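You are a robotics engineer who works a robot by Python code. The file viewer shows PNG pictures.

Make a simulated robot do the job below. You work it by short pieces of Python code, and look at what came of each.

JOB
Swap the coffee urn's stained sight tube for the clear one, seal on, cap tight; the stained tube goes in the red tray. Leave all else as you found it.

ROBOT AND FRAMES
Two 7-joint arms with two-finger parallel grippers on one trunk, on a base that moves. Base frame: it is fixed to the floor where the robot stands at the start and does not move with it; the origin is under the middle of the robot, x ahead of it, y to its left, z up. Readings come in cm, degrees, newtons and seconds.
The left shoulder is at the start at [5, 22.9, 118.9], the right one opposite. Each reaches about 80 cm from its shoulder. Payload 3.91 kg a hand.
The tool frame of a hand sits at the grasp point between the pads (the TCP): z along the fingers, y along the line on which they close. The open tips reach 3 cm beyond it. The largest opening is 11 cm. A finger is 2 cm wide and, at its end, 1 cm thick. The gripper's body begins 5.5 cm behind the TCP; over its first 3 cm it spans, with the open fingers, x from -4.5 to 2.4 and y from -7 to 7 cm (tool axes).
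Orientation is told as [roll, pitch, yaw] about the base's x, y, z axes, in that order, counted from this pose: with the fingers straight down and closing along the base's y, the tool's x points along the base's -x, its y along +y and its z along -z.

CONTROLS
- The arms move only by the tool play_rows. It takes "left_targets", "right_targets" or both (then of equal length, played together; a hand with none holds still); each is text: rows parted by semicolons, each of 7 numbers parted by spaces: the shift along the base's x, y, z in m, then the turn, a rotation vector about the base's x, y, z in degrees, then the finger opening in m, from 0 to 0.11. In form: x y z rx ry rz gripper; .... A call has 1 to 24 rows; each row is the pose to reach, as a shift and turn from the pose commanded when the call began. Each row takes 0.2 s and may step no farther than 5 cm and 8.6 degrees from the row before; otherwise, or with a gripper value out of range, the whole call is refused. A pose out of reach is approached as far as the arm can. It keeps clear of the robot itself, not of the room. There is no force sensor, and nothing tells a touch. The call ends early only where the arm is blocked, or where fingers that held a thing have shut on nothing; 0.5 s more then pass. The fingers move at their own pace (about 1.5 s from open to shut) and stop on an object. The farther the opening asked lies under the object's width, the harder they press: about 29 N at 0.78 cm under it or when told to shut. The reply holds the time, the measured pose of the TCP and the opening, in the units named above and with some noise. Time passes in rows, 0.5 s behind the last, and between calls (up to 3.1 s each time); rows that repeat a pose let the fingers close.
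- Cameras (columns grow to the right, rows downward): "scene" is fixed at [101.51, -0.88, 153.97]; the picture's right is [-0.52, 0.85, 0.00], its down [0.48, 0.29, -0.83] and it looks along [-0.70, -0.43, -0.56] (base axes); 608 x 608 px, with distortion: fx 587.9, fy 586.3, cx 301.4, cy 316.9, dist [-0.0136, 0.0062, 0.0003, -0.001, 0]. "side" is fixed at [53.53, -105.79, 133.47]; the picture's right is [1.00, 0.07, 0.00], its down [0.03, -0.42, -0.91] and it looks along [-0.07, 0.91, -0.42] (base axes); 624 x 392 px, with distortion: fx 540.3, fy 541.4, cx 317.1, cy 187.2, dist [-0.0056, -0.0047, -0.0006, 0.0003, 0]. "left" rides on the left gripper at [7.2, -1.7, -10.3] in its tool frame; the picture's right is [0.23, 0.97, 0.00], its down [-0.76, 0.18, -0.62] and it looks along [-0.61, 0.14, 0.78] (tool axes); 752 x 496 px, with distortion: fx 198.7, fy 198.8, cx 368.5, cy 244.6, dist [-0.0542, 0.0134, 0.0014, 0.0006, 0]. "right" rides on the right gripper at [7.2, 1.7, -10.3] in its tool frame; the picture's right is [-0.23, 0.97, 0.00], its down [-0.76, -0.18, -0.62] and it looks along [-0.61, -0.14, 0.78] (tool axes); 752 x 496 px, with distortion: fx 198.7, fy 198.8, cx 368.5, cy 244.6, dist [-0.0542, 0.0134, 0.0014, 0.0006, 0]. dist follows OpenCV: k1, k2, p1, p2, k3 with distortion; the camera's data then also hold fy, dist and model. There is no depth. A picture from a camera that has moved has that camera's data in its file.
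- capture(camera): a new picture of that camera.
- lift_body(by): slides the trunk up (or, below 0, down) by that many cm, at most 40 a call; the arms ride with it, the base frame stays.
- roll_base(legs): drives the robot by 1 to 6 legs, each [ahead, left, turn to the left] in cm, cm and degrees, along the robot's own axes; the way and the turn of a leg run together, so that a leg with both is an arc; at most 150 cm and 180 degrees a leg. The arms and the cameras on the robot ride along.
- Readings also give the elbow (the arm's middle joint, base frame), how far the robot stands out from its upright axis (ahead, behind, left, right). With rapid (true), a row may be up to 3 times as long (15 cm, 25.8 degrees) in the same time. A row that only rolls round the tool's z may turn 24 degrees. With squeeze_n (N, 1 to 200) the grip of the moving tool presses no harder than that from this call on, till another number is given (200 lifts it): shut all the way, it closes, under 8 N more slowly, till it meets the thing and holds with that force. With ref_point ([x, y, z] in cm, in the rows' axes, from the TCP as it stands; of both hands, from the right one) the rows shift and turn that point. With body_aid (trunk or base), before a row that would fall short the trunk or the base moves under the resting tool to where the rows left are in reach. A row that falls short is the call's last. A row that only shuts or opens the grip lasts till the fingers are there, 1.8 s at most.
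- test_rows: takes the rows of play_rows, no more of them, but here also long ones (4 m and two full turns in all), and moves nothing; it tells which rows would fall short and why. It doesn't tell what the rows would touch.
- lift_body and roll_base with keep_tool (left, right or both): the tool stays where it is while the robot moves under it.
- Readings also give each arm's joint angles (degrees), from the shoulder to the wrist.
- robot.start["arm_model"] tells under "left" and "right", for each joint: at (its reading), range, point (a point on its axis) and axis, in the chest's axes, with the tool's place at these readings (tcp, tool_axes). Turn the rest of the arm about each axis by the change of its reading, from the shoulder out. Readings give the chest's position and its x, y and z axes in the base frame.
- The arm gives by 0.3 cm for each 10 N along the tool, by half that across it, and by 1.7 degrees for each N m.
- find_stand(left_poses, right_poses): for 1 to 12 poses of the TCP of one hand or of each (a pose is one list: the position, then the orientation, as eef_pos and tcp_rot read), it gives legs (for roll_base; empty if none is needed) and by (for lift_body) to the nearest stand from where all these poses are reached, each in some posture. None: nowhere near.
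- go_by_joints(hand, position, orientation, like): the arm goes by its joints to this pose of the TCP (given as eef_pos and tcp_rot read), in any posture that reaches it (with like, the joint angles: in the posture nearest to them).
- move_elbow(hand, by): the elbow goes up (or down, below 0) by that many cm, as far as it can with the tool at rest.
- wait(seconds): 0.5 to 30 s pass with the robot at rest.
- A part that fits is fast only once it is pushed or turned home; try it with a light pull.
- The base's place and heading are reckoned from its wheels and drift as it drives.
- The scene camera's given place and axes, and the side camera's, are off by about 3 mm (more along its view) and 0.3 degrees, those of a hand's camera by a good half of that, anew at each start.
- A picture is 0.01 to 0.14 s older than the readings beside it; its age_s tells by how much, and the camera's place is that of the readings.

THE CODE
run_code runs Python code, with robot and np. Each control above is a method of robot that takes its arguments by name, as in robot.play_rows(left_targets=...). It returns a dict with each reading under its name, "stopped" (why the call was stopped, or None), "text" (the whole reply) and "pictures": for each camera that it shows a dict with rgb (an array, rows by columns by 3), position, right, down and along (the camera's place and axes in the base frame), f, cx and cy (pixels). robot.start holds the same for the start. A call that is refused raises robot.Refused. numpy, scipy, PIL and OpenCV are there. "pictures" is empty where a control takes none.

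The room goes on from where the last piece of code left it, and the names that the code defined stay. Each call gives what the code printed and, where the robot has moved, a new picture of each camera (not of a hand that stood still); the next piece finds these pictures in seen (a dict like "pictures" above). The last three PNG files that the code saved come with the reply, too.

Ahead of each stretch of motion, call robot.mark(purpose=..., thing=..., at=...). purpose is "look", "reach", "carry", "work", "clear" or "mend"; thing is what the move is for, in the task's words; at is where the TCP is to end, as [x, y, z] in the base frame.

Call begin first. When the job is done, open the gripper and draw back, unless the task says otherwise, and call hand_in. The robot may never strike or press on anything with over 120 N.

Request:
begin()

```text
The code runs in /workdir/runs/start0.
time: 0.0
left_eef_pos: [34.67, -6.78, 113.45]
left_tcp_rot: [0.1, -0.1, 0.0]
left_opening: 11.01
left_joint angles: [114.6, 4.4, -90.1, 95.4, -65.4, 89.5, -89.1]
left_elbow: [33.27, 23.33, 131.76]
right_eef_pos: [30.76, -40.76, 112.5]
right_tcp_rot: [0.1, 0.0, 0.0]
right_opening: 11.02
right_joint angles: [49.7, 91.2, -23.9, 120.3, -75.6, 111.6, -147.6]
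right_elbow: [6.04, -53.99, 120.03]
trunk travel left (down, up): [-40.9, 9.4]
robot x, y, heading: [-0.17, -0.33, 0.0]
stands out: [40.4, 29.5, 29.5, 60.0]
chest position: [-0.01, -0.08, 118.95]
chest axes: [[1.0, 0.0, 0.0], [0.0, 1.0, 0.0], [0.0, 0.0, 1.0]]
at 0 s; pictures: scene, right, left, side
```

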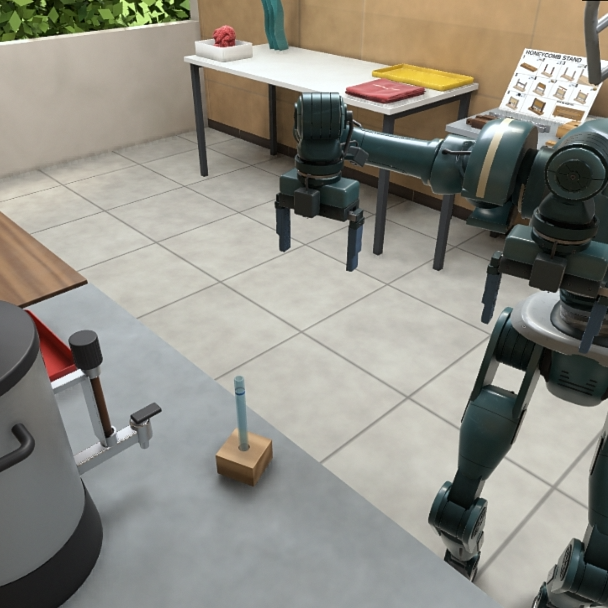

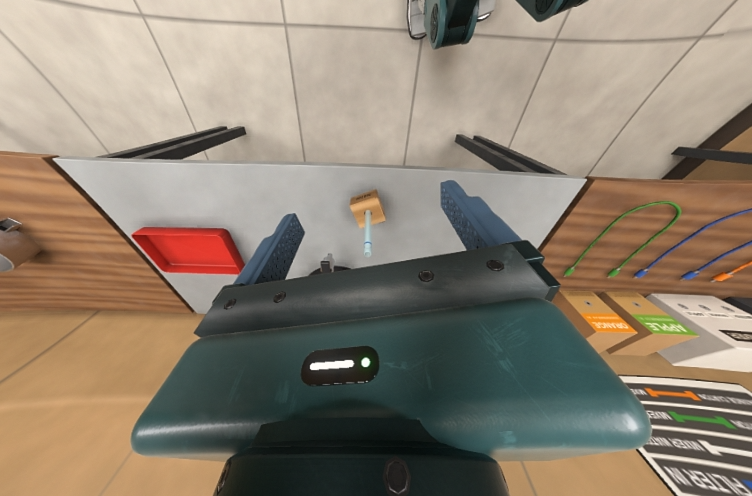

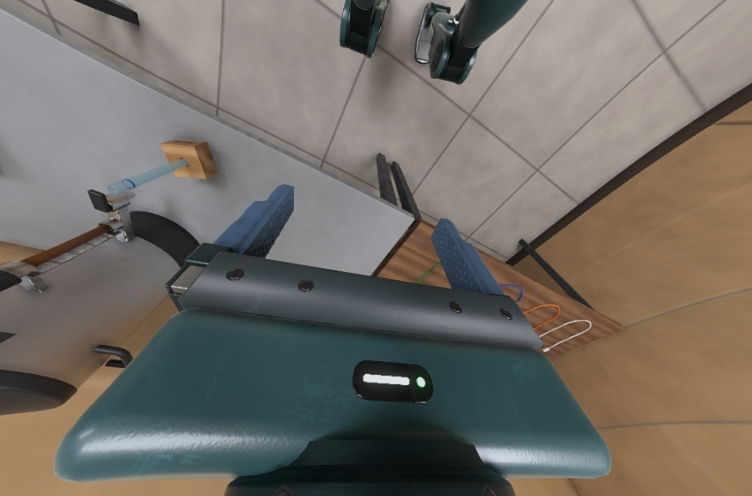

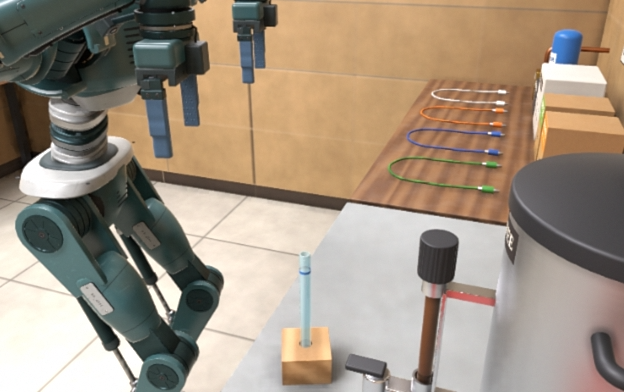

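```python
import cv2
from PIL import Image
S=robot.start
print(S.keys())
P0=S['pictures']
for k,v in P0.items():
    print(k,{a:(b if a!='rgb' else b.shape) for a,b in v.items()})
print(S['arm_model'])
def crop(p,x0,y0,x1,y1,s,name):
    im=Image.fromarray(p['rgb'][y0:y1,x0:x1]).resize(((x1-x0)*s,(y1-y0)*s),Image.BICUBIC); im.save(name)
crop(P0['scene'],0,290,300,510,4,'a.png')
crop(P0['side'],260,210,540,392,4,'b.png')
crop(P0['left'],0,120,240,340,4,'c.png')
```

```text
dict_keys(['stopped', 'text', 'time', 'left_eef_pos', 'left_tcp_rot', 'left_opening', 'left_joint angles', 'left_elbow', 'right_eef_pos', 'right_tcp_rot', 'right_opening', 'right_joint angles', 'right_elbow', 'trunk travel left (down, up)', 'robot x, y, heading', 'stands out', 'chest position', 'chest axes', 'pictures', 'arm_model'])
scene {'position': array([101.51,  -0.88, 153.97]), 'right': array([-0.5207,  0.8538,  0.    ]), 'down': array([ 0.4815,  0.2937, -0.8258]), 'along': array([-0.705 , -0.4299, -0.564 ]), 'f': 587.9, 'cx': 301.4, 'cy': 316.9, 'fy': 586.3, 'dist': array([-0.0136,  0.0062,  0.0003, -0.001 ,  0.    ]), 'model': 'radial', 'age_s': 0.05, 'rgb': (608, 608, 3)}
right {'position': array([ 23.51, -39.08, 123.19]), 'right': array([ 0.2277,  0.9737, -0.0012]), 'down': array([ 0.7611, -0.1772,  0.6239]), 'along': array([ 0.6073, -0.143 , -0.7815]), 'f': 198.7, 'cx': 368.5, 'cy': 244.6, 'fy': 198.8, 'dist': array([-0.0542,  0.0134,  0.0014,  0.0006,  0.    ]), 'model': 'radial', 'age_s': 0.039, 'rgb': (496, 752, 3)}
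left {'position': array([ 27.36,  -8.44, 123.83]), 'right': array([-2.270e-01,  9.739e-01,  8.000e-04]), 'down': array([0.7616, 0.1771, 0.6235]), 'along': array([ 0.6071,  0.1422, -0.7819]), 'f': 198.7, 'cx': 368.5, 'cy': 244.6, 'fy': 198.8, 'dist': array([-0.0542,  0.0134,  0.0014,  0.0006,  0.    ]), 'model': 'radial', 'age_s': 0.04, 'rgb': (496, 752, 3)}
side {'position': array([  53.53, -105.79,  133.47]), 'right': array([0.9973, 0.0741, 0.    ]), 'down': array([ 0.0309, -0.4162, -0.9087]), 'along': array([-0.0673,  0.9062, -0.4174]), 'f': 540.3, 'cx': 317.1, 'cy': 187.2, 'fy': 541.4, 'dist': array([-0.0056, -0.0047, -0.0006,  0.0003,  0.    ]), 'model': 'radial', 'age_s': 0.034, 'rgb': (392, 624, 3)}
{'left': {'at': [114.6, 4.38, -90.09, 95.4, -65.41, 89.48, -89.08], 'range': [[-66.0, 170.0], [-23.0, 147.0], [-147.0, 147.0], [2.0, 144.0], [-164.0, 164.0], [-115.0, 115.0], [-172.0, 172.0]], 'point': [[5.0, 16.46, 0.0], [5.0, 22.9, 0.0], [13.43, 23.61, 3.86], [33.24, 23.27, 12.93], [34.91, 13.64, 13.68], [34.6, -6.76, 13.5], [34.6, -6.76, 8.0]], 'axis': [[0.0, -1.0, 0.0], [-0.4163, 0.0, 0.9092], [-0.9066, -0.0763, -0.4151], [0.4162, 0.0015, -0.9093], [0.0156, 0.9998, 0.0088], [0.9999, -0.0156, 0.0], [0.0, 0.0003, 1.0]], 'slides': [False, False, False, False, False, False, False], 'tcp': [34.6, -6.76, -5.5], 'tool_axes': [[-1.0, -0.0005, 0.0], [-0.0005, 1.0, -0.0003], [0.0, -0.0003, -1.0]]}, 'right': {'at': [49.67, 91.17, -23.88, 120.34, -75.6, 111.64, -147.61], 'range': [[-66.0, 170.0], [-23.0, 147.0], [-147.0, 147.0], [2.0, 144.0], [-164.0, 164.0], [-115.0, 115.0], [-172.0, 172.0]], 'point': [[5.0, -16.46, 0.0], [5.0, -22.9, 0.0], [4.85, -32.2, 0.12], [6.32, -53.91, 1.28], [14.73, -50.86, 5.29], [30.75, -40.71, 12.81], [30.75, -40.71, 7.31]], 'axis': [[0.0, -1.0, 0.0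], [-0.6472, 0.0, -0.7623], [-0.0156, -0.9998, 0.0133], [-0.435, 0.0187, 0.9003], [0.7849, 0.4979, 0.3689], [-0.5356, 0.8445, -0.0002], [0.0003, -0.0001, -1.0]], 'slides': [False, False, False, False, False, False, False], 'tcp': [30.75, -40.71, -6.19], 'tool_axes': [[-1.0, 0.0001, -0.0003], [0.0001, 1.0, -0.0001], [0.0003, -0.0001, -1.0]]}}
at 0 s; pictures: a.png, b.png, c.png
```

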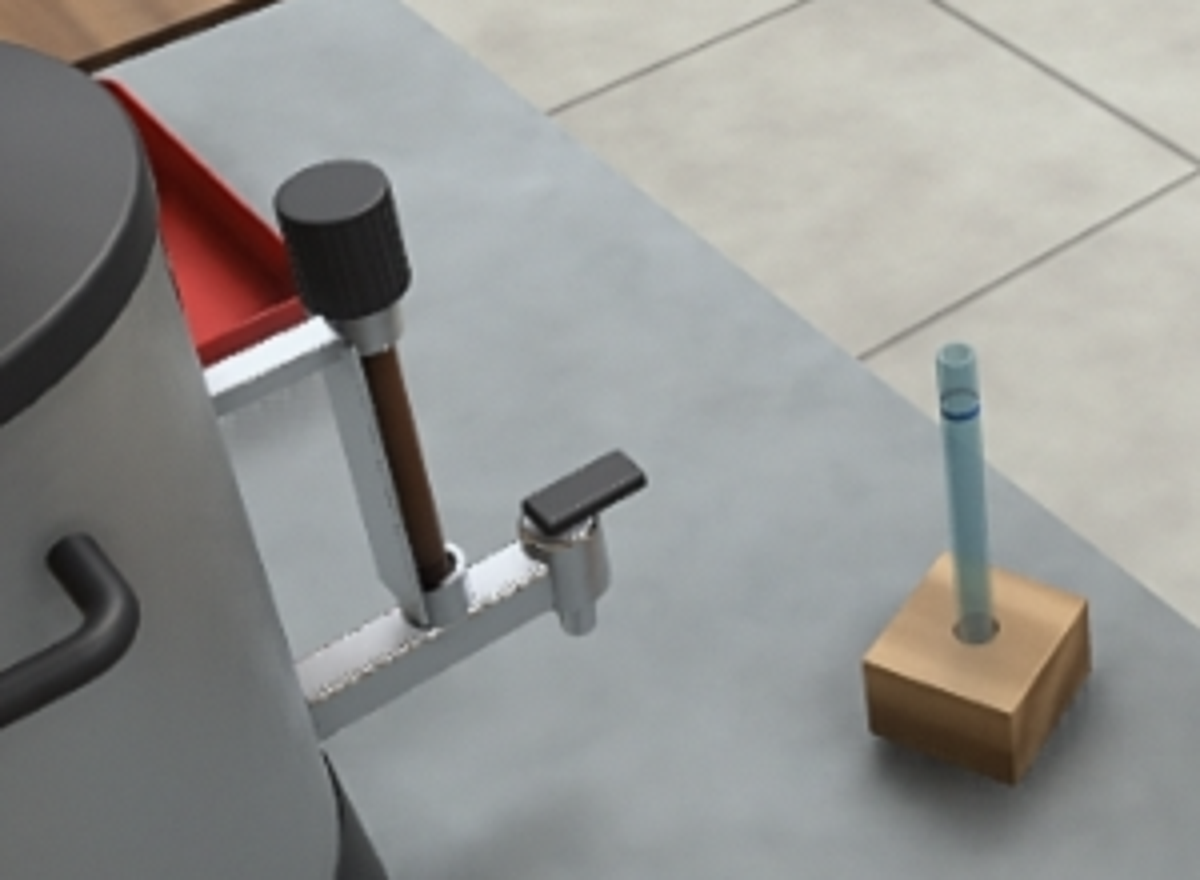

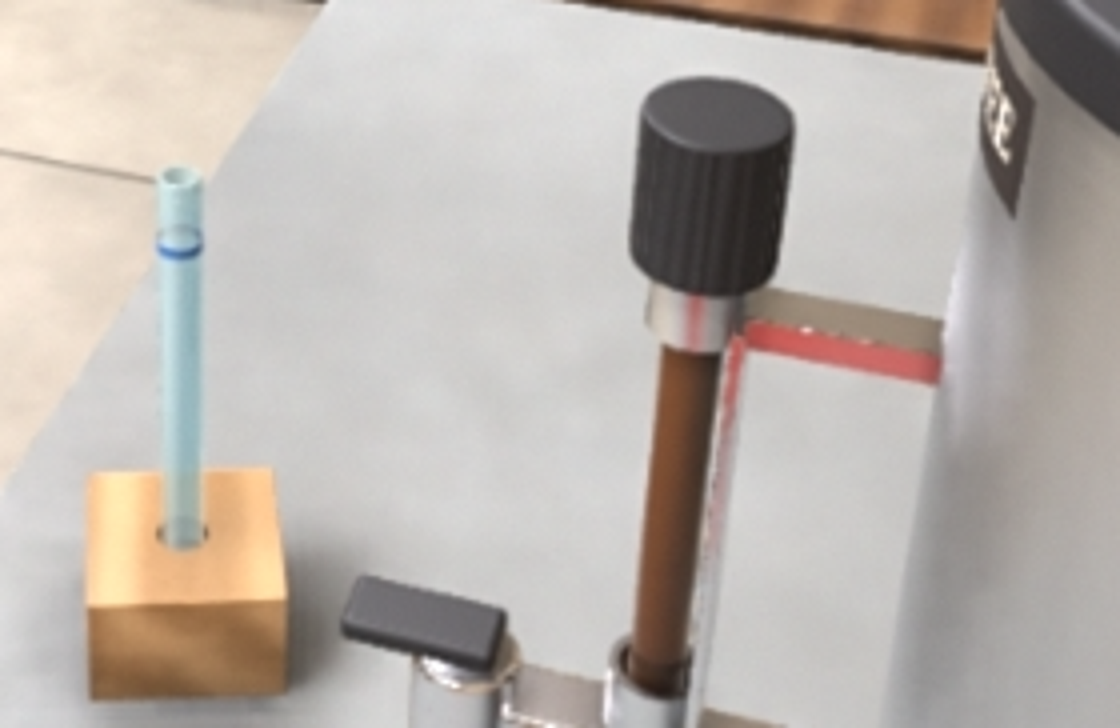

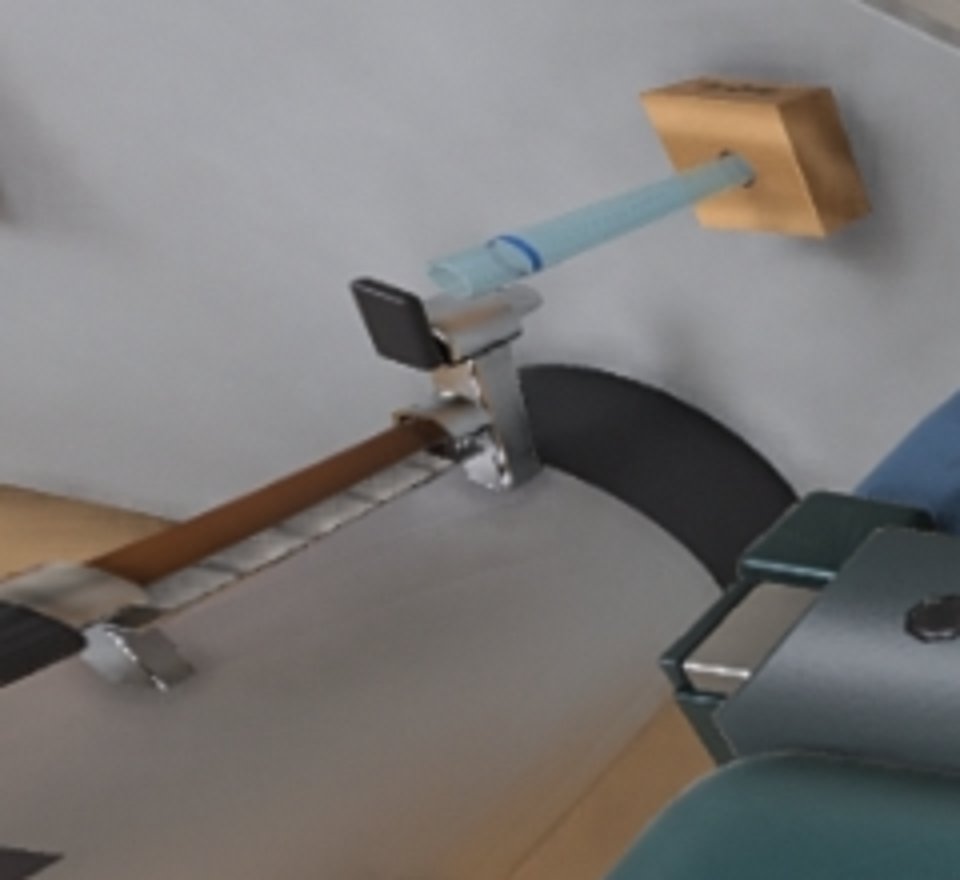

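```python
from scipy.spatial.transform import Rotation as Rot
def K(p): return np.array([[p['f'],0,p['cx']],[0,p.get('fy',p['f']),p['cy']],[0,0,1.]])
def Rc(p): return np.array([p['right'],p['down'],p['along']])
def ray(p,u,v):
    x=cv2.undistortPointsIter(np.array([[[u,v]]],float),K(p),np.array(p['dist']),None,None,(cv2.TERM_CRITERIA_COUNT|cv2.TERM_CRITERIA_EPS,100,1e-9))[0,0]
    d=Rc(p).T@np.array([x[0],x[1],1]); return np.array(p['position'],float),d/np.linalg.norm(d)
def proj(p,X):
    X=np.atleast_2d(np.array(X,float)); c=(X-p['position'])@Rc(p).T
    return cv2.projectPoints(c,np.zeros(3),np.zeros(3),K(p),np.array(p['dist']))[0][:,0]
def tri(obs):
    A=np.zeros((3,3));b=np.zeros(3);rs=[ray(*o) for o in obs]
    for o,d in rs:
        M=np.eye(3)-np.outer(d,d);A+=M;b+=M@o
    X=np.linalg.solve(A,b)
    return X.round(2),[round(float(np.linalg.norm(np.cross(X-o,d))),2) for o,d in rs]
def onz(p,u,v,z):
    o,d=ray(p,u,v); return (o+d*(z-o[2])/d[2]).round(2)
sc,sd,L,R=P0['scene'],P0['side'],P0['left'],P0['right']
def a(u,v): return (sc,(u+.5)/4-.5,290+(v+.5)/4-.5)
def b(u,v): return (sd,260+(u+.5)/4-.5,210+(v+.5)/4-.5)
def c(u,v): return (L,(u+.5)/4-.5,120+(v+.5)/4-.5)
print('cap top',tri([a(332,191),b(717,113)]))
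print('tube top',tri([a(956,353),b(179,178),c(445,275)]),tri([a(956,353),b(179,178)]))
print('blue',tri([a(960,405),b(180,243),c(514,255)]))
print('hole',tri([a(976,629),b(182,535),c(738,168)]))
print('socket',tri([a(438,566),b(655,665)]))
print('lever',tri([a(585,488),b(425,614),c(398,323)]))
print('block corner',tri([a(864,660),b(271,468)]),tri([a(1013,713),b(271,468)]),tri([a(1088,598),b(90,473)]),tri([a(864,660),b(287,598)]), tri([a(871,733),b(286,691)]))
crop(R,110,160,440,300,4,'a.png')
```

```text
cap top (array([ 62.13, -59.35, 106.98]), [0.18, 0.18])
tube top (array([ 47.44, -44.95,  95.55]), [0.16, 0.17, 0.05]) (array([ 47.45, -44.97,  95.58]), [0.16, 0.16])
blue (array([ 47.52, -44.88,  93.  ]), [0.17, 0.22, 0.08])
hole (array([ 47.53, -44.85,  80.52]), [0.24, 0.28, 0.15])
socket (array([ 62.04, -59.11,  89.2 ]), [0.1, 0.1])
lever (array([ 55.69, -57.44,  88.91]), [0.25, 0.2, 0.16])
block corner (array([ 51.86, -45.86,  83.66]), [1.58, 1.58]) (array([ 50.44, -40.99,  80.57]), [0.21, 0.21]) (array([ 43.7 , -41.89,  80.66]), [0.19, 0.19]) (array([ 51.37, -47.85,  80.6 ]), [0.19, 0.19]) (array([ 51.43, -47.82,  76.27]), [0.25, 0.25])
at 0 s; pictures: a.png
```

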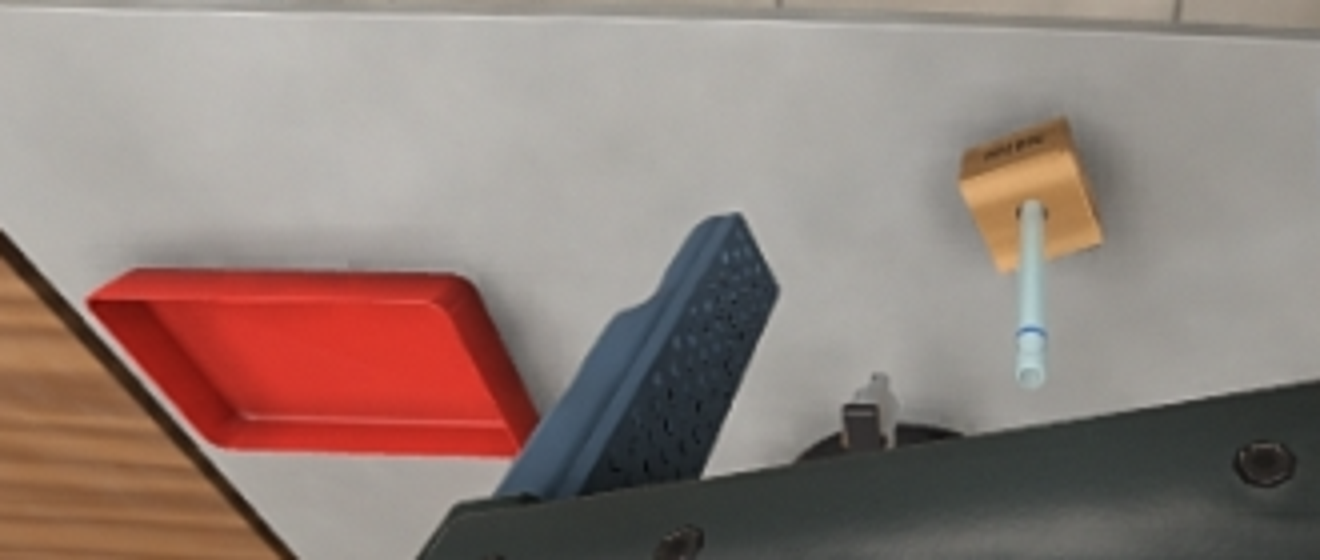

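```python
def r(u,v): return (R,110+(u+.5)/4-.5,160+(v+.5)/4-.5)
print('tube top',tri([a(956,353),b(179,178),c(445,275),r(1030,376)]))
print('hole',tri([a(976,629),b(182,535),c(738,168),r(1032,211)]))
print('tray corner',tri([a(110,80),r(90,300)]))
for z in (76.2,78,79,79.5,80):
    print(z,[onz(*r(*q),z) for q in [(90,300),(445,305),(520,455),(215,447)]])
print('bottom',[onz(*r(*q),76.2) for q in [(135,270),(468,277),(240,417),(500,425)]])
print('table edge',[onz(R,*q,76.2) for q in [(55,157),(300,164),(586,179),(195,313)]])
print('table edge sc',[onz(sc,*q,76.2) for q in [(88,283),(300,447),(500,603)]])
# heights along gauge axis
def zat(o,xy):
    O,d=ray(*o); t=np.dot(np.array(xy)-O[:2],d[:2])/np.dot(d[:2],d[:2]); return (O+t*d).round(2)
for q in [(717,113),(641,113),(795,122),(631,240),(781,255),(646,315),(743,325),(660,360),(720,360),(630,640),(690,640),(612,670),(695,675)]:
    print(q,zat(b(*q),[62.1,-59.25]))
for q in [(157,180),(202,180),(164,520),(202,520),(156,535),(208,535)]:
    print(q,zat(b(*q),[47.5,-44.9]))
for nm in ['scene','side']:
    ims=[robot.capture(camera=nm)['pictures'][nm]['rgb'].astype(float) for i in range(4)]
    P0[nm]['avg']=np.mean(ims,0).astype(np.uint8)
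Image.fromarray(P0['scene']['avg'][310:480,30:180]).resize((1050,1190),Image.BICUBIC).save('a.png')
Image.fromarray(P0['side']['avg'][140:392,400:624]).resize((224*5,252*5),Image.BICUBIC).save('b.png')
```

```text
tube top (array([ 47.37, -44.94,  95.47]), [0.2, 0.19, 0.08, 0.22])
hole (array([ 47.38, -44.86,  80.37]), [0.32, 0.25, 0.27, 0.4])
tray corner (array([  38.58, -112.77,   79.27]), [0.23, 0.23])
76.2 [array([  39.58, -117.45,   76.2 ]), array([ 46.63, -90.16,  76.2 ]), array([ 62.29, -94.72,  76.2 ]), array([  55.15, -121.96,   76.2 ])]
78 [array([  38.97, -114.45,   78.  ]), array([ 45.74, -88.2 ,  78.  ]), array([ 60.8 , -92.59,  78.  ]), array([  53.94, -118.79,   78.  ])]
79 [array([  38.62, -112.78,   79.  ]), array([ 45.25, -87.11,  79.  ]), array([ 59.98, -91.41,  79.  ]), array([  53.27, -117.03,   79.  ])]
79.5 [array([  38.45, -111.95,   79.5 ]), array([ 45.  , -86.57,  79.5 ]), array([ 59.56, -90.81,  79.5 ]), array([  52.93, -116.14,   79.5 ])]
80 [array([  38.28, -111.11,   80.  ]), array([ 44.76, -86.02,  80.  ]), array([ 59.15, -90.22,  80.  ]), array([  52.59, -115.26,   80.  ])]
bottom [array([  38.22, -111.35,   76.2 ]), array([ 44.85, -86.71,  76.2 ]), array([  52.61, -116.41,   76.2 ]), array([ 58.65, -94.11,  76.2 ])]
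table edge [array([  18.03, -112.52,   76.2 ]), array([ 33.17, -57.69,  76.2 ]), array([51.84,  9.74, 76.2 ]), array([  80.1 , -131.09,   76.2 ])]
table edge sc [array([  19.58, -114.94,   76.2 ]), array([ 39.39, -39.04,  76.2 ]), array([49.65, -0.56, 76.2 ])]
(717, 113) [ 61.98 -59.23 107.  ]
(641, 113) [ 60.19 -58.98 106.78]
(795, 122) [ 63.79 -59.62 107.05]
(631, 240) [ 60.23 -58.98 103.1 ]
(781, 255) [ 63.85 -59.64 103.26]
(646, 315) [ 60.77 -59.04 100.89]
(743, 325) [ 63.16 -59.47 101.01]
(660, 360) [ 61.23 -59.11  99.55]
(720, 360) [ 62.71 -59.37  99.83]
(630, 640) [ 61.19 -59.1   90.1 ]
(690, 640) [ 62.77 -59.38  90.48]
(612, 670) [ 60.79 -59.05  88.93]
(695, 675) [ 63.01 -59.44  89.28]
(157, 180) [ 46.6  -45.    95.61]
(202, 180) [ 48.08 -44.85  95.58]
(164, 520) [ 46.65 -45.    81.42]
(202, 520) [ 48.   -44.85  81.39]
(156, 535) [ 46.35 -45.04  80.75]
(208, 535) [ 48.21 -44.84  80.7 ]
at 0 s; pictures: a.png, b.png
```

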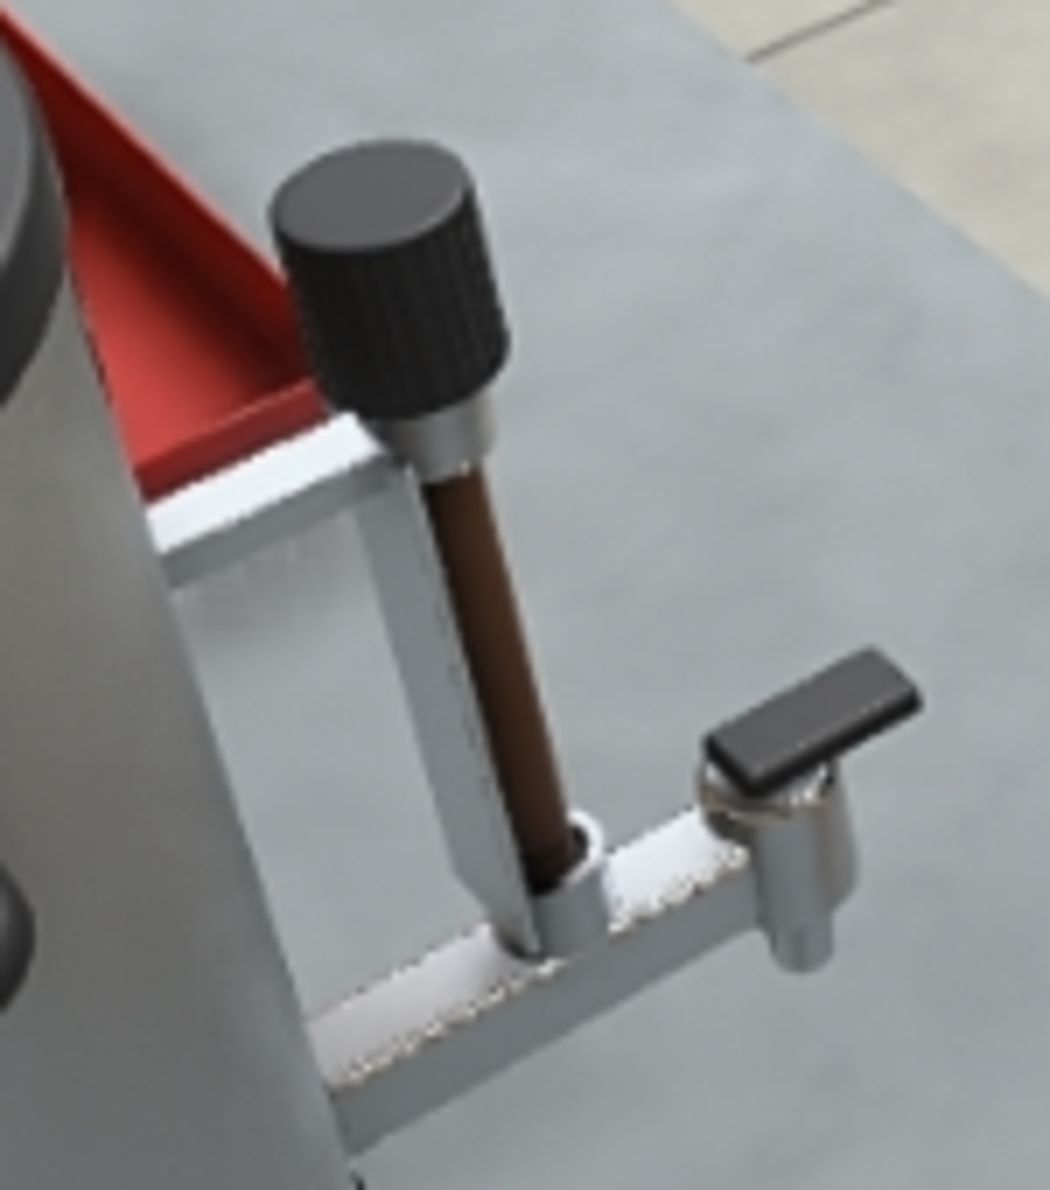

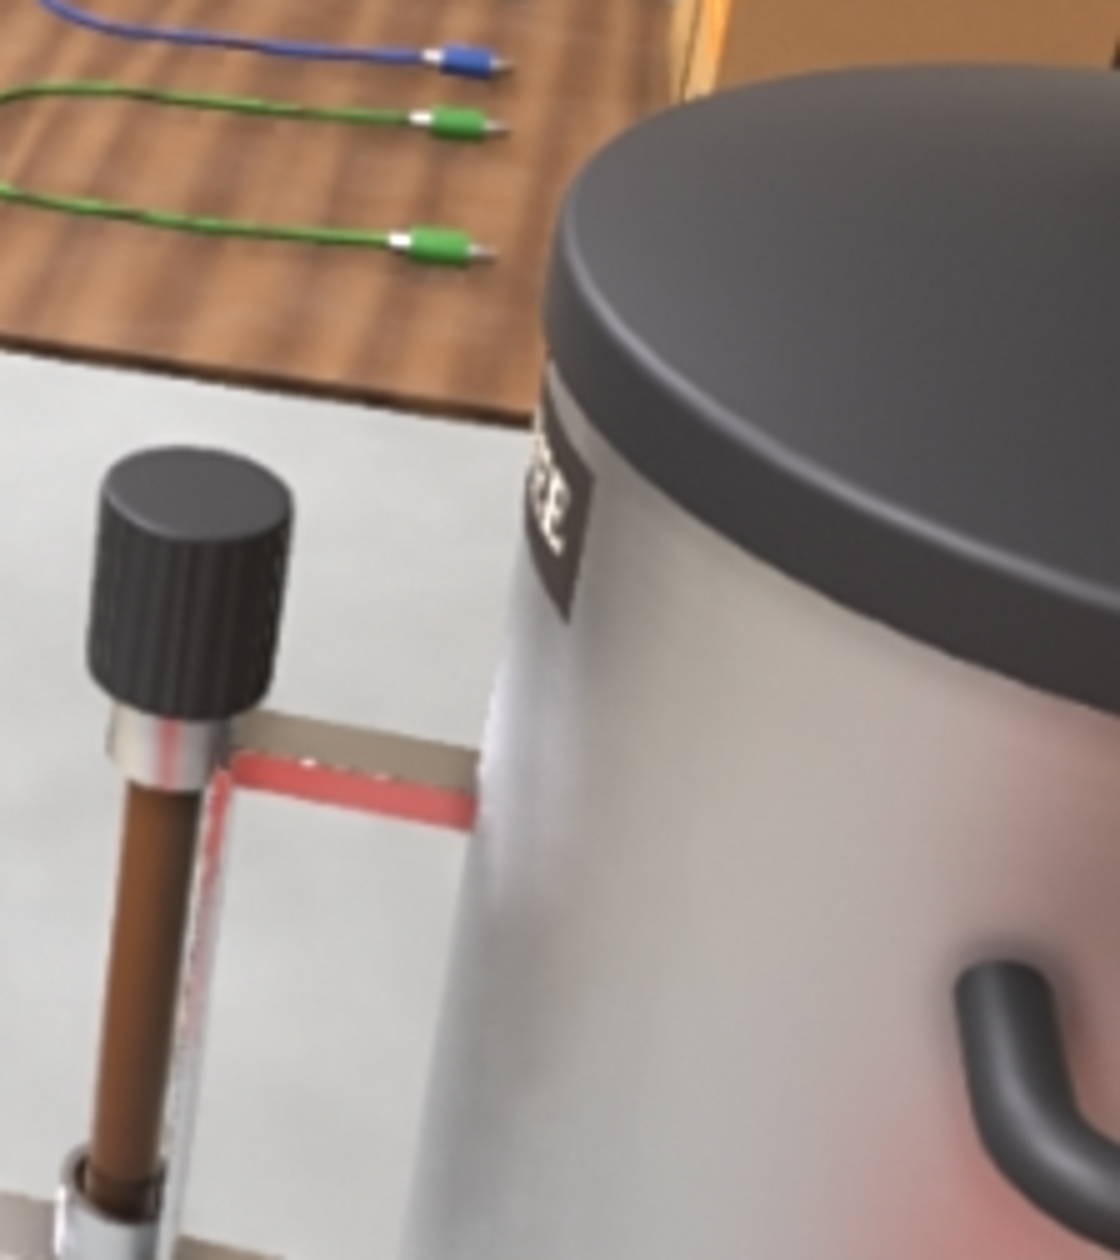

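```python
from scipy.optimize import least_squares
def b2(u,v): return (sd,400+(u+.5)/5-.5,140+(v+.5)/5-.5)
pts=[b2(*q) for q in [(563,235),(590,295),(650,362),(750,432),(900,510),(1100,595),(600,160),(700,100),(850,68)]]+[a(*q) for q in [(143,165),(130,225),(80,295),(5,355),(120,105),(60,62),(5,45)]]
def res(x): return [np.linalg.norm(onz_(*o,x[2])[:2]-x[:2])-x[3] for o in pts]
def onz_(p,u,v,z):
    o,d=ray(p,u,v); return (o+d*(z-o[2])/d[2])
s=least_squares(res,[80,-64,112,13]);print(s.x,np.round(s.fun,2))
U=s.x
print(np.linalg.norm(U[:2]-[62.1,-59.25])-U[3], np.degrees(np.arctan2(U[1]+59.25,U[0]-62.1)))
G=np.array([62.05,-59.25])
for poses in ([[*G,107,0,0,y] for y in (-100,-15,70)],[[*G,107,0,0,y] for y in (-100,-15,70)]+[[*G,128,0,0,-15]], [[*G,107,0,0,y] for y in (-100,-15,70)]+[[*G,128,0,0,-15],[49,-101,85,0,0,-15],[47.4,-44.9,95,0,0,-15]]):
    print(robot.find_stand(right_poses=poses)['text'])
print(robot.find_stand(left_poses=[[*G,107,0,0,y] for y in (-100,-15,70)],right_poses=poses)['text'])
crop(sc,250,80,400,280,5,'a.png');crop(sd,110,0,300,170,5,'b.png');crop(sc,460,130,608,370,5,'c.png')
```

```text
[ 78.88690745 -63.81119234 113.68806592  11.45455005] [ 0.23  0.15  0.1   0.   -0.06  0.12  0.04  0.09  0.2  -0.05  0.   -0.02
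 -0.2  -0.13 -0.19 -0.25]
5.940987810901987 -15.200923436458478
legs: [[15.0, -15.0, 0.0]]
by: 0.0
legs: [[15.0, -22.5, 0.0], [0.0, 0.0, 15.0]]
by: 0.0
legs: [[7.5, -45.0, 0.0], [0.0, 0.0, 30.0]]
by: 0.0
legs: None
by: None
at 0 s; pictures: scene, side, a.png, b.png, c.png
```

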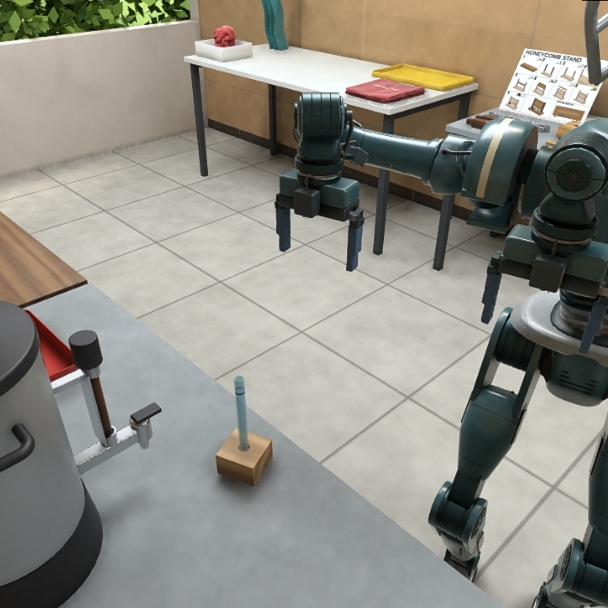

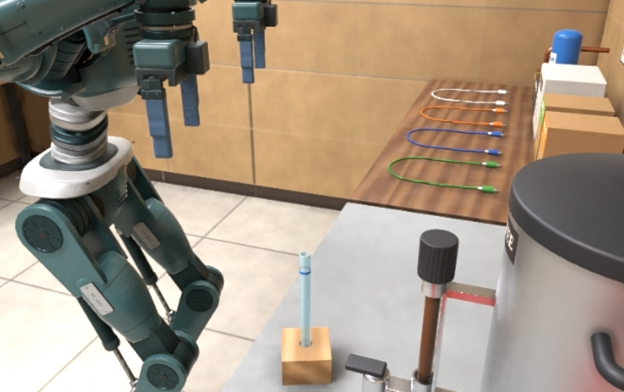

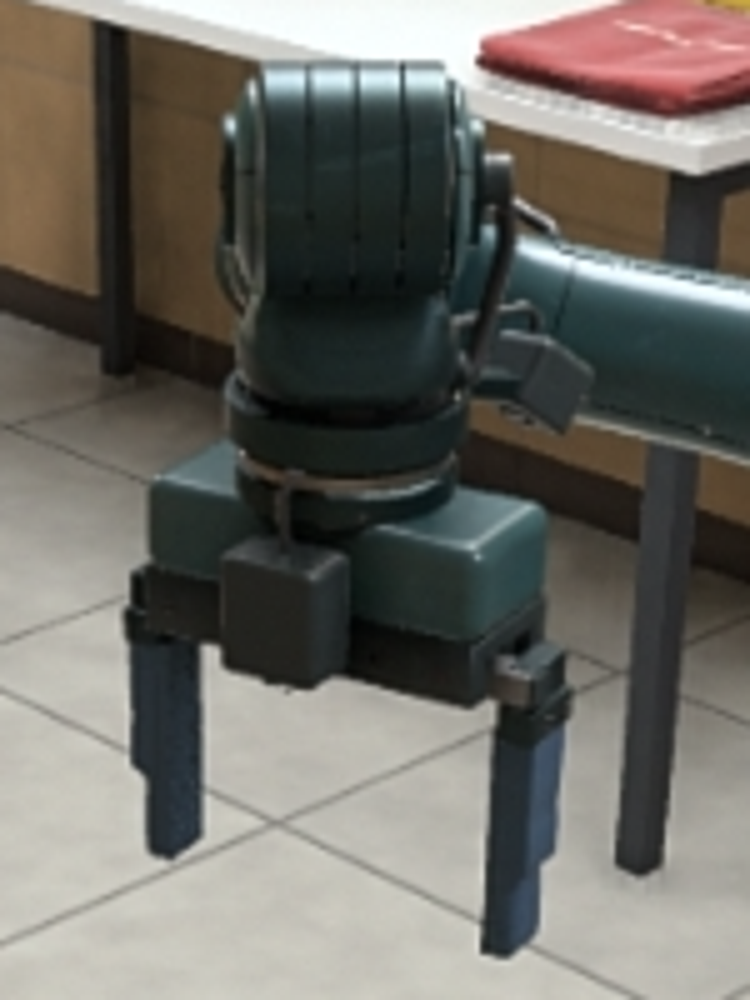

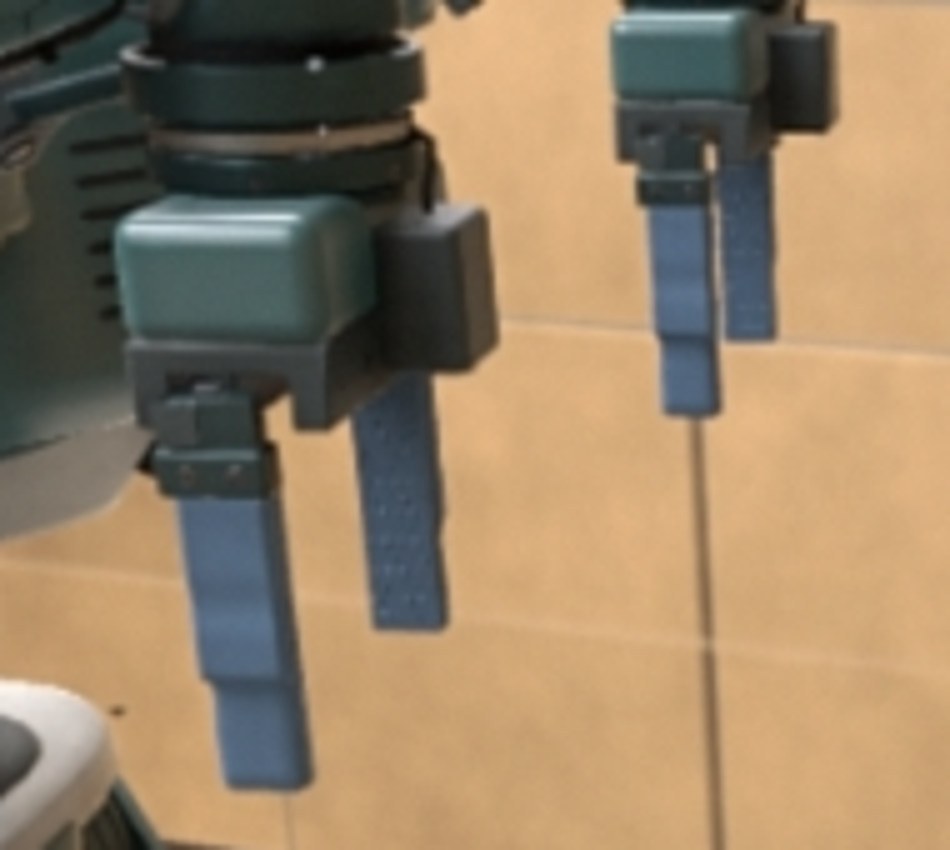

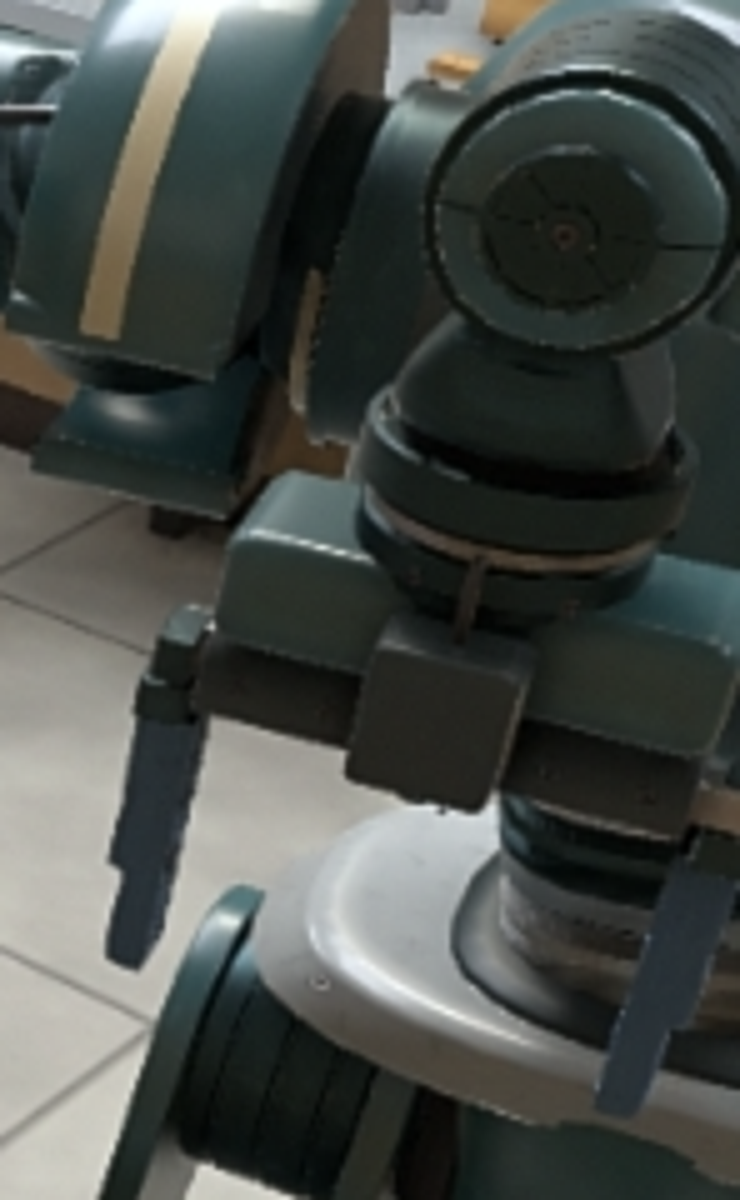

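```python
def mk(p,x0,y0,s): return lambda u,v:(p,x0+(u+.5)/s-.5,y0+(v+.5)/s-.5)
A_=mk(sc,250,80,5);B_=mk(sd,110,0,5)
T=np.array(S['right_eef_pos'])
print('tip outer +x',tri([A_(150,852),B_(312,786)])[0]-T)
print('body low corner',tri([A_(148,622),B_(326,430)])[0]-T)
print('green low corner',tri([A_(150,562),B_(325,338)])[0]-T)
print('box low corner',tri([A_(222,668),B_(470,370)])[0]-T)
def onx(o,x):
    O,d=ray(*o);return (O+d*(x-O[0])/d[0]).round(2)
print([onx(A_(*q),T[0]+2.4)-T for q in [(148,622),(470,706),(150,562),(470,641)]])
AM=S['arm_model']
def fk(h,q,full=False):
    m=AM[h];Rm=np.eye(3);t=np.zeros(3);pts=[]
    for i in range(7):
        p=np.array(m['point'][i]);ax=np.array(m['axis'][i]);ax=ax/np.linalg.norm(ax)
        pts.append(Rm@p+t)
        Ri=Rot.from_rotvec(ax*np.radians(q[i]-m['at'][i])).as_matrix()
        t=t+Rm@(p-Ri@p);Rm=Rm@Ri
    out=(Rm@np.array(m['tcp'])+t,Rm@np.array(m['tool_axes']).T)
    return out+(pts,) if full else out
R0=np.diag([-1.,1,-1])
def RR(rpy): return Rot.from_euler('xyz',rpy,degrees=True).as_matrix()@R0
def rpy_of(Rm): return Rot.from_matrix(Rm@R0).as_euler('xyz',degrees=True)
def Rz(a): return Rot.from_euler('z',a,degrees=True).as_matrix()
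def ik(h,pos,Rm,stand,q0,w=0.002):
    x,y,hd,z=stand;Rb=Rz(hd)
    p=Rb.T@(np.array(pos)-[x,y,z]);Rt=Rb.T@Rm
    rg=np.array(AM[h]['range']);q0=np.clip(q0,rg[:,0]+3.1,rg[:,1]-3.1)
    def f(q):
        a_,b_=fk(h,q);return np.r_[a_-p,20*Rot.from_matrix(b_@Rt.T).as_rotvec(),w*(q-q0)]
    s=least_squares(f,q0,bounds=(rg[:,0]+3,rg[:,1]-3))
    el=Rb@fk(h,s.x,True)[2][3]+[x,y,z]
    return s.x.round(0),round(float(np.linalg.norm(s.fun[:6])),2),el.round(0)
nv=np.array([.9646,-.2639]);tv=np.array([.2639,.9646])
for n_,t_,z_ in [(22,-45,119),(22,-45,126),(25,-47,124)]:
    xy=n_*nv+t_*tv;st=(*xy,-15.3,z_);print('stand',np.round(st,1))
    for yw in (-15,):
        print(' L cap',yw,ik('left',[*G,108.7],RR([0,0,yw]),st,np.array(AM['left']['at'])))
    q=np.array(AM['right']['at'])
    for nm,p,o in [('down',[*G,107],[0,0,-15]),('down up',[*G,125],[0,0,-15]),('45',[*G,106],[0,-45,10]),('45up',[*G,124],[0,-45,10]),('80',[*G,105],[0,-80,10]),('80up',[*G,124],[0,-80,10]),('new45',[47.4,-44.9,95],[0,-45,45]),('new80',[47.4,-44.9,95],[0,-80,50]),('tray',[47,-109,80],[0,0,-105]),('tray2',[51,-93,80],[0,-45,-105])]:
        print(' R',nm,ik('right',p,RR(o),st,q))
```

```text
tip outer +x [ 1.16 -6.61 -2.61]
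body low corner [ 2.17 -5.83  5.81]
green low corner [ 2.31 -5.61  7.83]
box low corner [ 4.47 -1.75  6.23]
[array([ 2.4 , -5.68,  5.91]), array([2.4 , 5.2 , 5.81]), array([ 2.4 , -5.56,  7.84]), array([2.4 , 5.12, 7.78])]
stand [  9.3 -49.2 -15.3 119. ]
 L cap -15 (array([ 105.,   12.,  -99.,   68.,  -74.,   91., -125.]), 0.0, array([ 50., -32., 127.]))
 R down (array([  85.,   -5.,  -63.,   55., -111.,  109., -125.]), 0.0, array([ 39., -76., 117.]))
 R down up (array([ 117.,  -18.,  -89.,   18.,  -74.,  112., -142.]), 0.03, array([ 36., -68., 132.]))
 R 45 (array([  67.,   13.,  -63.,  100., -144.,   84., -133.]), 0.0, array([ 34., -85., 108.]))
 R 45up (array([  91.,    9.,  -57.,   90., -125.,   94., -136.]), 0.0, array([ 37., -84., 121.]))
 R 80 (array([  30.,    8.,  -35.,  108., -161.,   49., -169.]), 4.95, array([ 23., -80.,  93.]))
 R 80up (array([  78.,   18.,  -62.,  111., -161.,   73., -122.]), 0.0, array([ 35., -88., 114.]))
 R new45 (array([  46.,    8.,  -73.,  114., -151.,   73., -151.]), 0.0, array([ 29., -81.,  98.]))
 R new80 (array([  23.,   17.,  -64.,  113., -161.,   27., -169.]), 0.39, array([ 18., -83.,  92.]))
 R tray (array([  48.,   46.,  -47.,   51., -118.,   80.,  -94.]), 0.0, array([ 20., -98., 105.]))
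 R tray2 (array([  49.,   25.,  -67.,   66., -161.,  106.,  -54.]), 0.0, array([ 27., -89., 101.]))
stand [  9.3 -49.2 -15.3 126. ]
 L cap -15 (array([ 100.,   13., -103.,   71.,  -78.,   83., -123.]), 0.0, array([ 51., -32., 131.]))
 R down (array([  77.,   -4.,  -65.,   57., -115.,  103., -125.]), 0.0, array([ 38., -77., 120.]))
 R down up (array([ 102.,   -9.,  -68.,   42.,  -97.,  112., -129.]), 0.0, array([ 38., -74., 133.]))
 R 45 (array([  58.,   14.,  -65.,   99., -152.,   77., -134.]), 0.0, array([ 32., -85., 111.]))
 R 45up (array([  82.,   11.,  -59.,   96., -132.,   91., -134.]), 0.0, array([ 37., -85., 123.]))
 R 80 (array([  24.,   11.,  -38.,  102., -161.,   36., -169.]), 5.28, array([ 20., -81.,  99.]))
 R 80up (array([ 121.,   17., -119.,  113., -161.,   57.,  -66.]), 0.57, array([ 32., -87., 141.]))
 R new45 (array([  37.,   10.,  -74.,  108., -158.,   64., -156.]), 0.0, array([ 26., -81., 102.]))
 R new80 (array([  23.,   19.,  -70.,  102., -161.,   14., -169.]), 0.97, array([ 18., -84.,  99.]))
 R tray (array([  49.,   37.,  -51.,   32., -117.,   70., -102.]), 0.0, array([ 23., -95., 110.]))
 R tray2 (array([  48.,   18.,  -71.,   49., -161.,   94.,  -52.]), 0.0, array([ 28., -86., 106.]))
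stand [ 11.7 -51.9 -15.3 124. ]
 L cap -15 (array([ 103.,   20., -102.,   82.,  -77.,   85., -119.]), 0.0, array([ 53., -31., 130.]))
 R down (array([  78.,   -5.,  -65.,   63., -114.,  107., -118.]), 0.0, array([ 41., -79., 118.]))
 R down up (array([ 106.,   -9.,  -72.,   47.,  -89.,  112., -122.]), 0.0, array([ 40., -77., 133.]))
 R 45 (array([  60.,   11.,  -67.,  103., -152.,   83., -129.]), 0.0, array([ 36., -87., 109.]))
 R 45up (array([  85.,    8.,  -59.,   98., -130.,   95., -129.]), 0.0, array([ 40., -86., 122.]))
 R 80 (array([  23.,   10.,  -38.,  108., -161.,   42., -169.]), 6.3, array([ 23., -83.,  96.]))
 R 80up (array([ 105.,   20.,  -98.,  116., -161.,   68.,  -84.]), 0.02, array([ 36., -91., 132.]))
 R new45 (array([  39.,    6.,  -77.,  111., -161.,   70., -150.]), 0.0, array([ 29., -82., 100.]))
 R new80 (array([  22.,   17.,  -70.,  107., -161.,   19., -169.]), 1.99, array([ 20., -85.,  96.]))
 R tray (array([  39.,   46.,  -45.,   57., -119.,   75.,  -90.]), 0.0, array([  20., -100.,  108.]))
 R tray2 (array([  45.,   22.,  -71.,   64., -161.,  103.,  -48.]), 0.0, array([ 28., -91., 104.]))
at 0 s; pictures: none, as the robot has not moved
```

```python
def ony(o,y):
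    O,d=ray(*o);return (O+d*(y-O[1])/d[1]).round(1)
print('knee',ony((sd,188,372),-10),'hip',ony((sd,133,150),0),ony((sd,130,262),-10))
xy=21*nv-43*tv
d=np.r_[xy-np.array(S['robot x, y, heading'][:2]),0]
th=-15.3
leg=Rz(-th/2)@d/np.sinc(np.radians(th/2)/np.pi)
print(xy,leg)
def show(r):
    print({k:r[k] for k in r if k not in('text','pictures')})
robot.mark(purpose='reach',thing='cap of the sight tube',at=list(map(float,Rz(th)@np.array(S['left_eef_pos'])+np.r_[xy,0])))
rr=robot.roll_base(legs=[[float(leg[0]),float(leg[1]),th]]);print(rr['text'])
```

```text
knee [ 15.6 -10.   40. ] hip [ 5.9  0.  92.2] [  5.9 -10.   70.2]
[  8.9089 -47.0197] [ 15.25878679 -45.19973063   0.        ]
time: 4.3
left_eef_pos: [40.71, -61.99, 113.4]
left_tcp_rot: [0.0, 0.0, -15.6]
left_opening: 11.01
left_joint angles: [114.6, 4.4, -90.1, 95.4, -65.4, 89.5, -89.1]
left_elbow: [47.35, -32.8, 132.04]
right_eef_pos: [27.81, -93.74, 112.66]
right_tcp_rot: [0.1, 0.0, -15.6]
right_opening: 11.02
right_joint angles: [49.7, 91.2, -23.9, 120.3, -75.6, 111.6, -147.6]
right_elbow: [0.76, -99.67, 120.31]
trunk travel left (down, up): [-40.9, 9.4]
robot x, y, heading: [9.09, -45.72, -15.4]
stands out: [40.4, 29.5, 29.5, 60.1]
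chest position: [9.28, -46.11, 118.88]
chest axes: [[0.9631, -0.2691, -0.0002], [0.2691, 0.9631, 0.0007], [0.0, -0.0007, 1.0]]
at 4 s; pictures: scene, right, left, side
```

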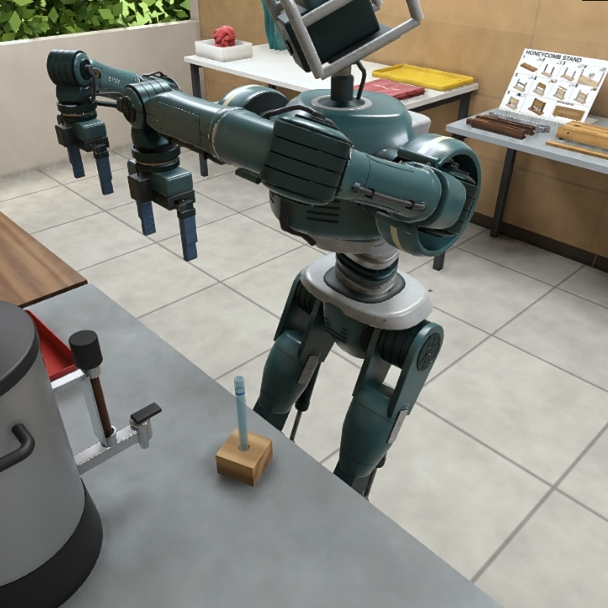

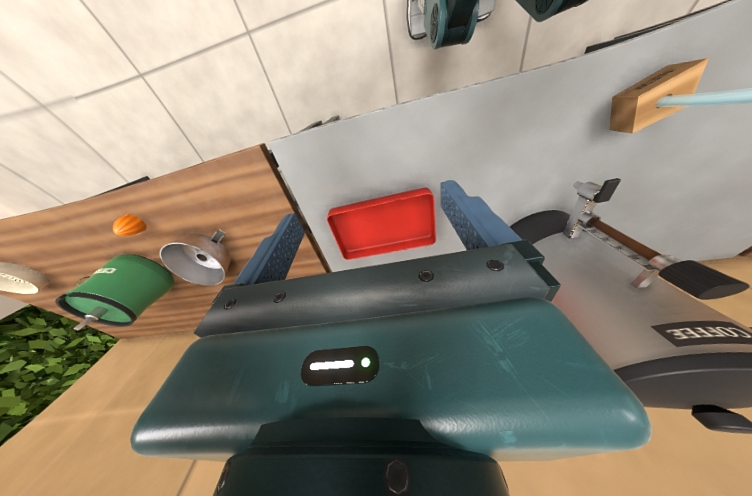

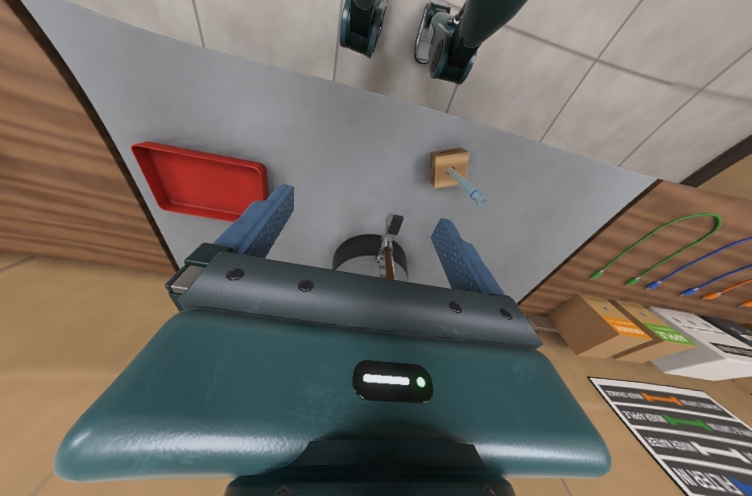

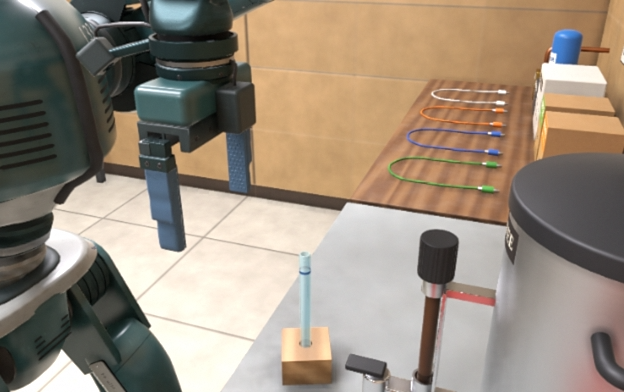

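```python
last=rr
P1={k:dict(v) for k,v in seen.items()}
def fingers(pos,Rm,op):
    segs=[]
    for sgn in (-1,1):
        cs=[(x,sgn*y) for x,y in [(-1,op/2),(1,op/2),(1,op/2+1),(-1,op/2+1)]]
        for i in range(4):
            segs.append([(*cs[i],3),(*cs[(i+1)%4],3)]);segs.append([(*cs[i],3),(*cs[i],1)])
    return [np.array(s)@Rm.T+pos for s in segs]
def circ(cn,rad,n=36):
    t=np.linspace(0,2*np.pi,n+1);return np.array(cn)+rad*np.c_[np.cos(t),np.sin(t),0*t]
def view(p,box,s,name=None,segs=(),gamma=1):
    x0,y0,x1,y1=box
    src=p['rgb'][y0:y1,x0:x1]
    src=(255*(src/255.)**gamma).astype(np.uint8)
    im=np.array(Image.fromarray(src).resize((src.shape[1]*s,src.shape[0]*s),Image.BICUBIC))
    for sg in segs:
        uv=(proj(p,sg)-[x0,y0]+.5)*s-.5
        cv2.polylines(im,[np.round(uv*16).astype(np.int32)],False,(0,255,0),1,cv2.LINE_AA,4)
    if name: Image.fromarray(im).save(name)
    return im
def avg(cam,n=4):
    rs=[robot.capture(camera=cam) for i in range(n)]
    ps=[r['pictures'][cam] for r in rs];p=dict(ps[-1])
    p['rgb']=np.mean([q['rgb'] for q in ps],0).round().astype(np.uint8)
    for k in('position','right','down','along'): p[k]=np.mean([q[k] for q in ps],0)
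    p['rd']={k:np.mean([r[k] for r in rs],0) for k in rs[0] if k.endswith(('eef_pos','tcp_rot','opening'))}
    return p
s1,d1=avg('scene'),avg('side');print(s1['rd'])
fs=fingers(np.array(rr['left_eef_pos']),RR(rr['left_tcp_rot']),11)
view(s1,(120,190,220,280),10,'a.png',fs);view(d1,(140,160,270,270),8,'b.png',fs)
view(P1['left'],(360,135,510,285),7,'c.png',[circ([47.45,-44.95,95.55],.7),circ([47.5,-44.85,80.55],.9),circ([62.05,-59.15,89.2],1.15)])
```

```text
{}
at 4 s; pictures: a.png, b.png, c.png
```

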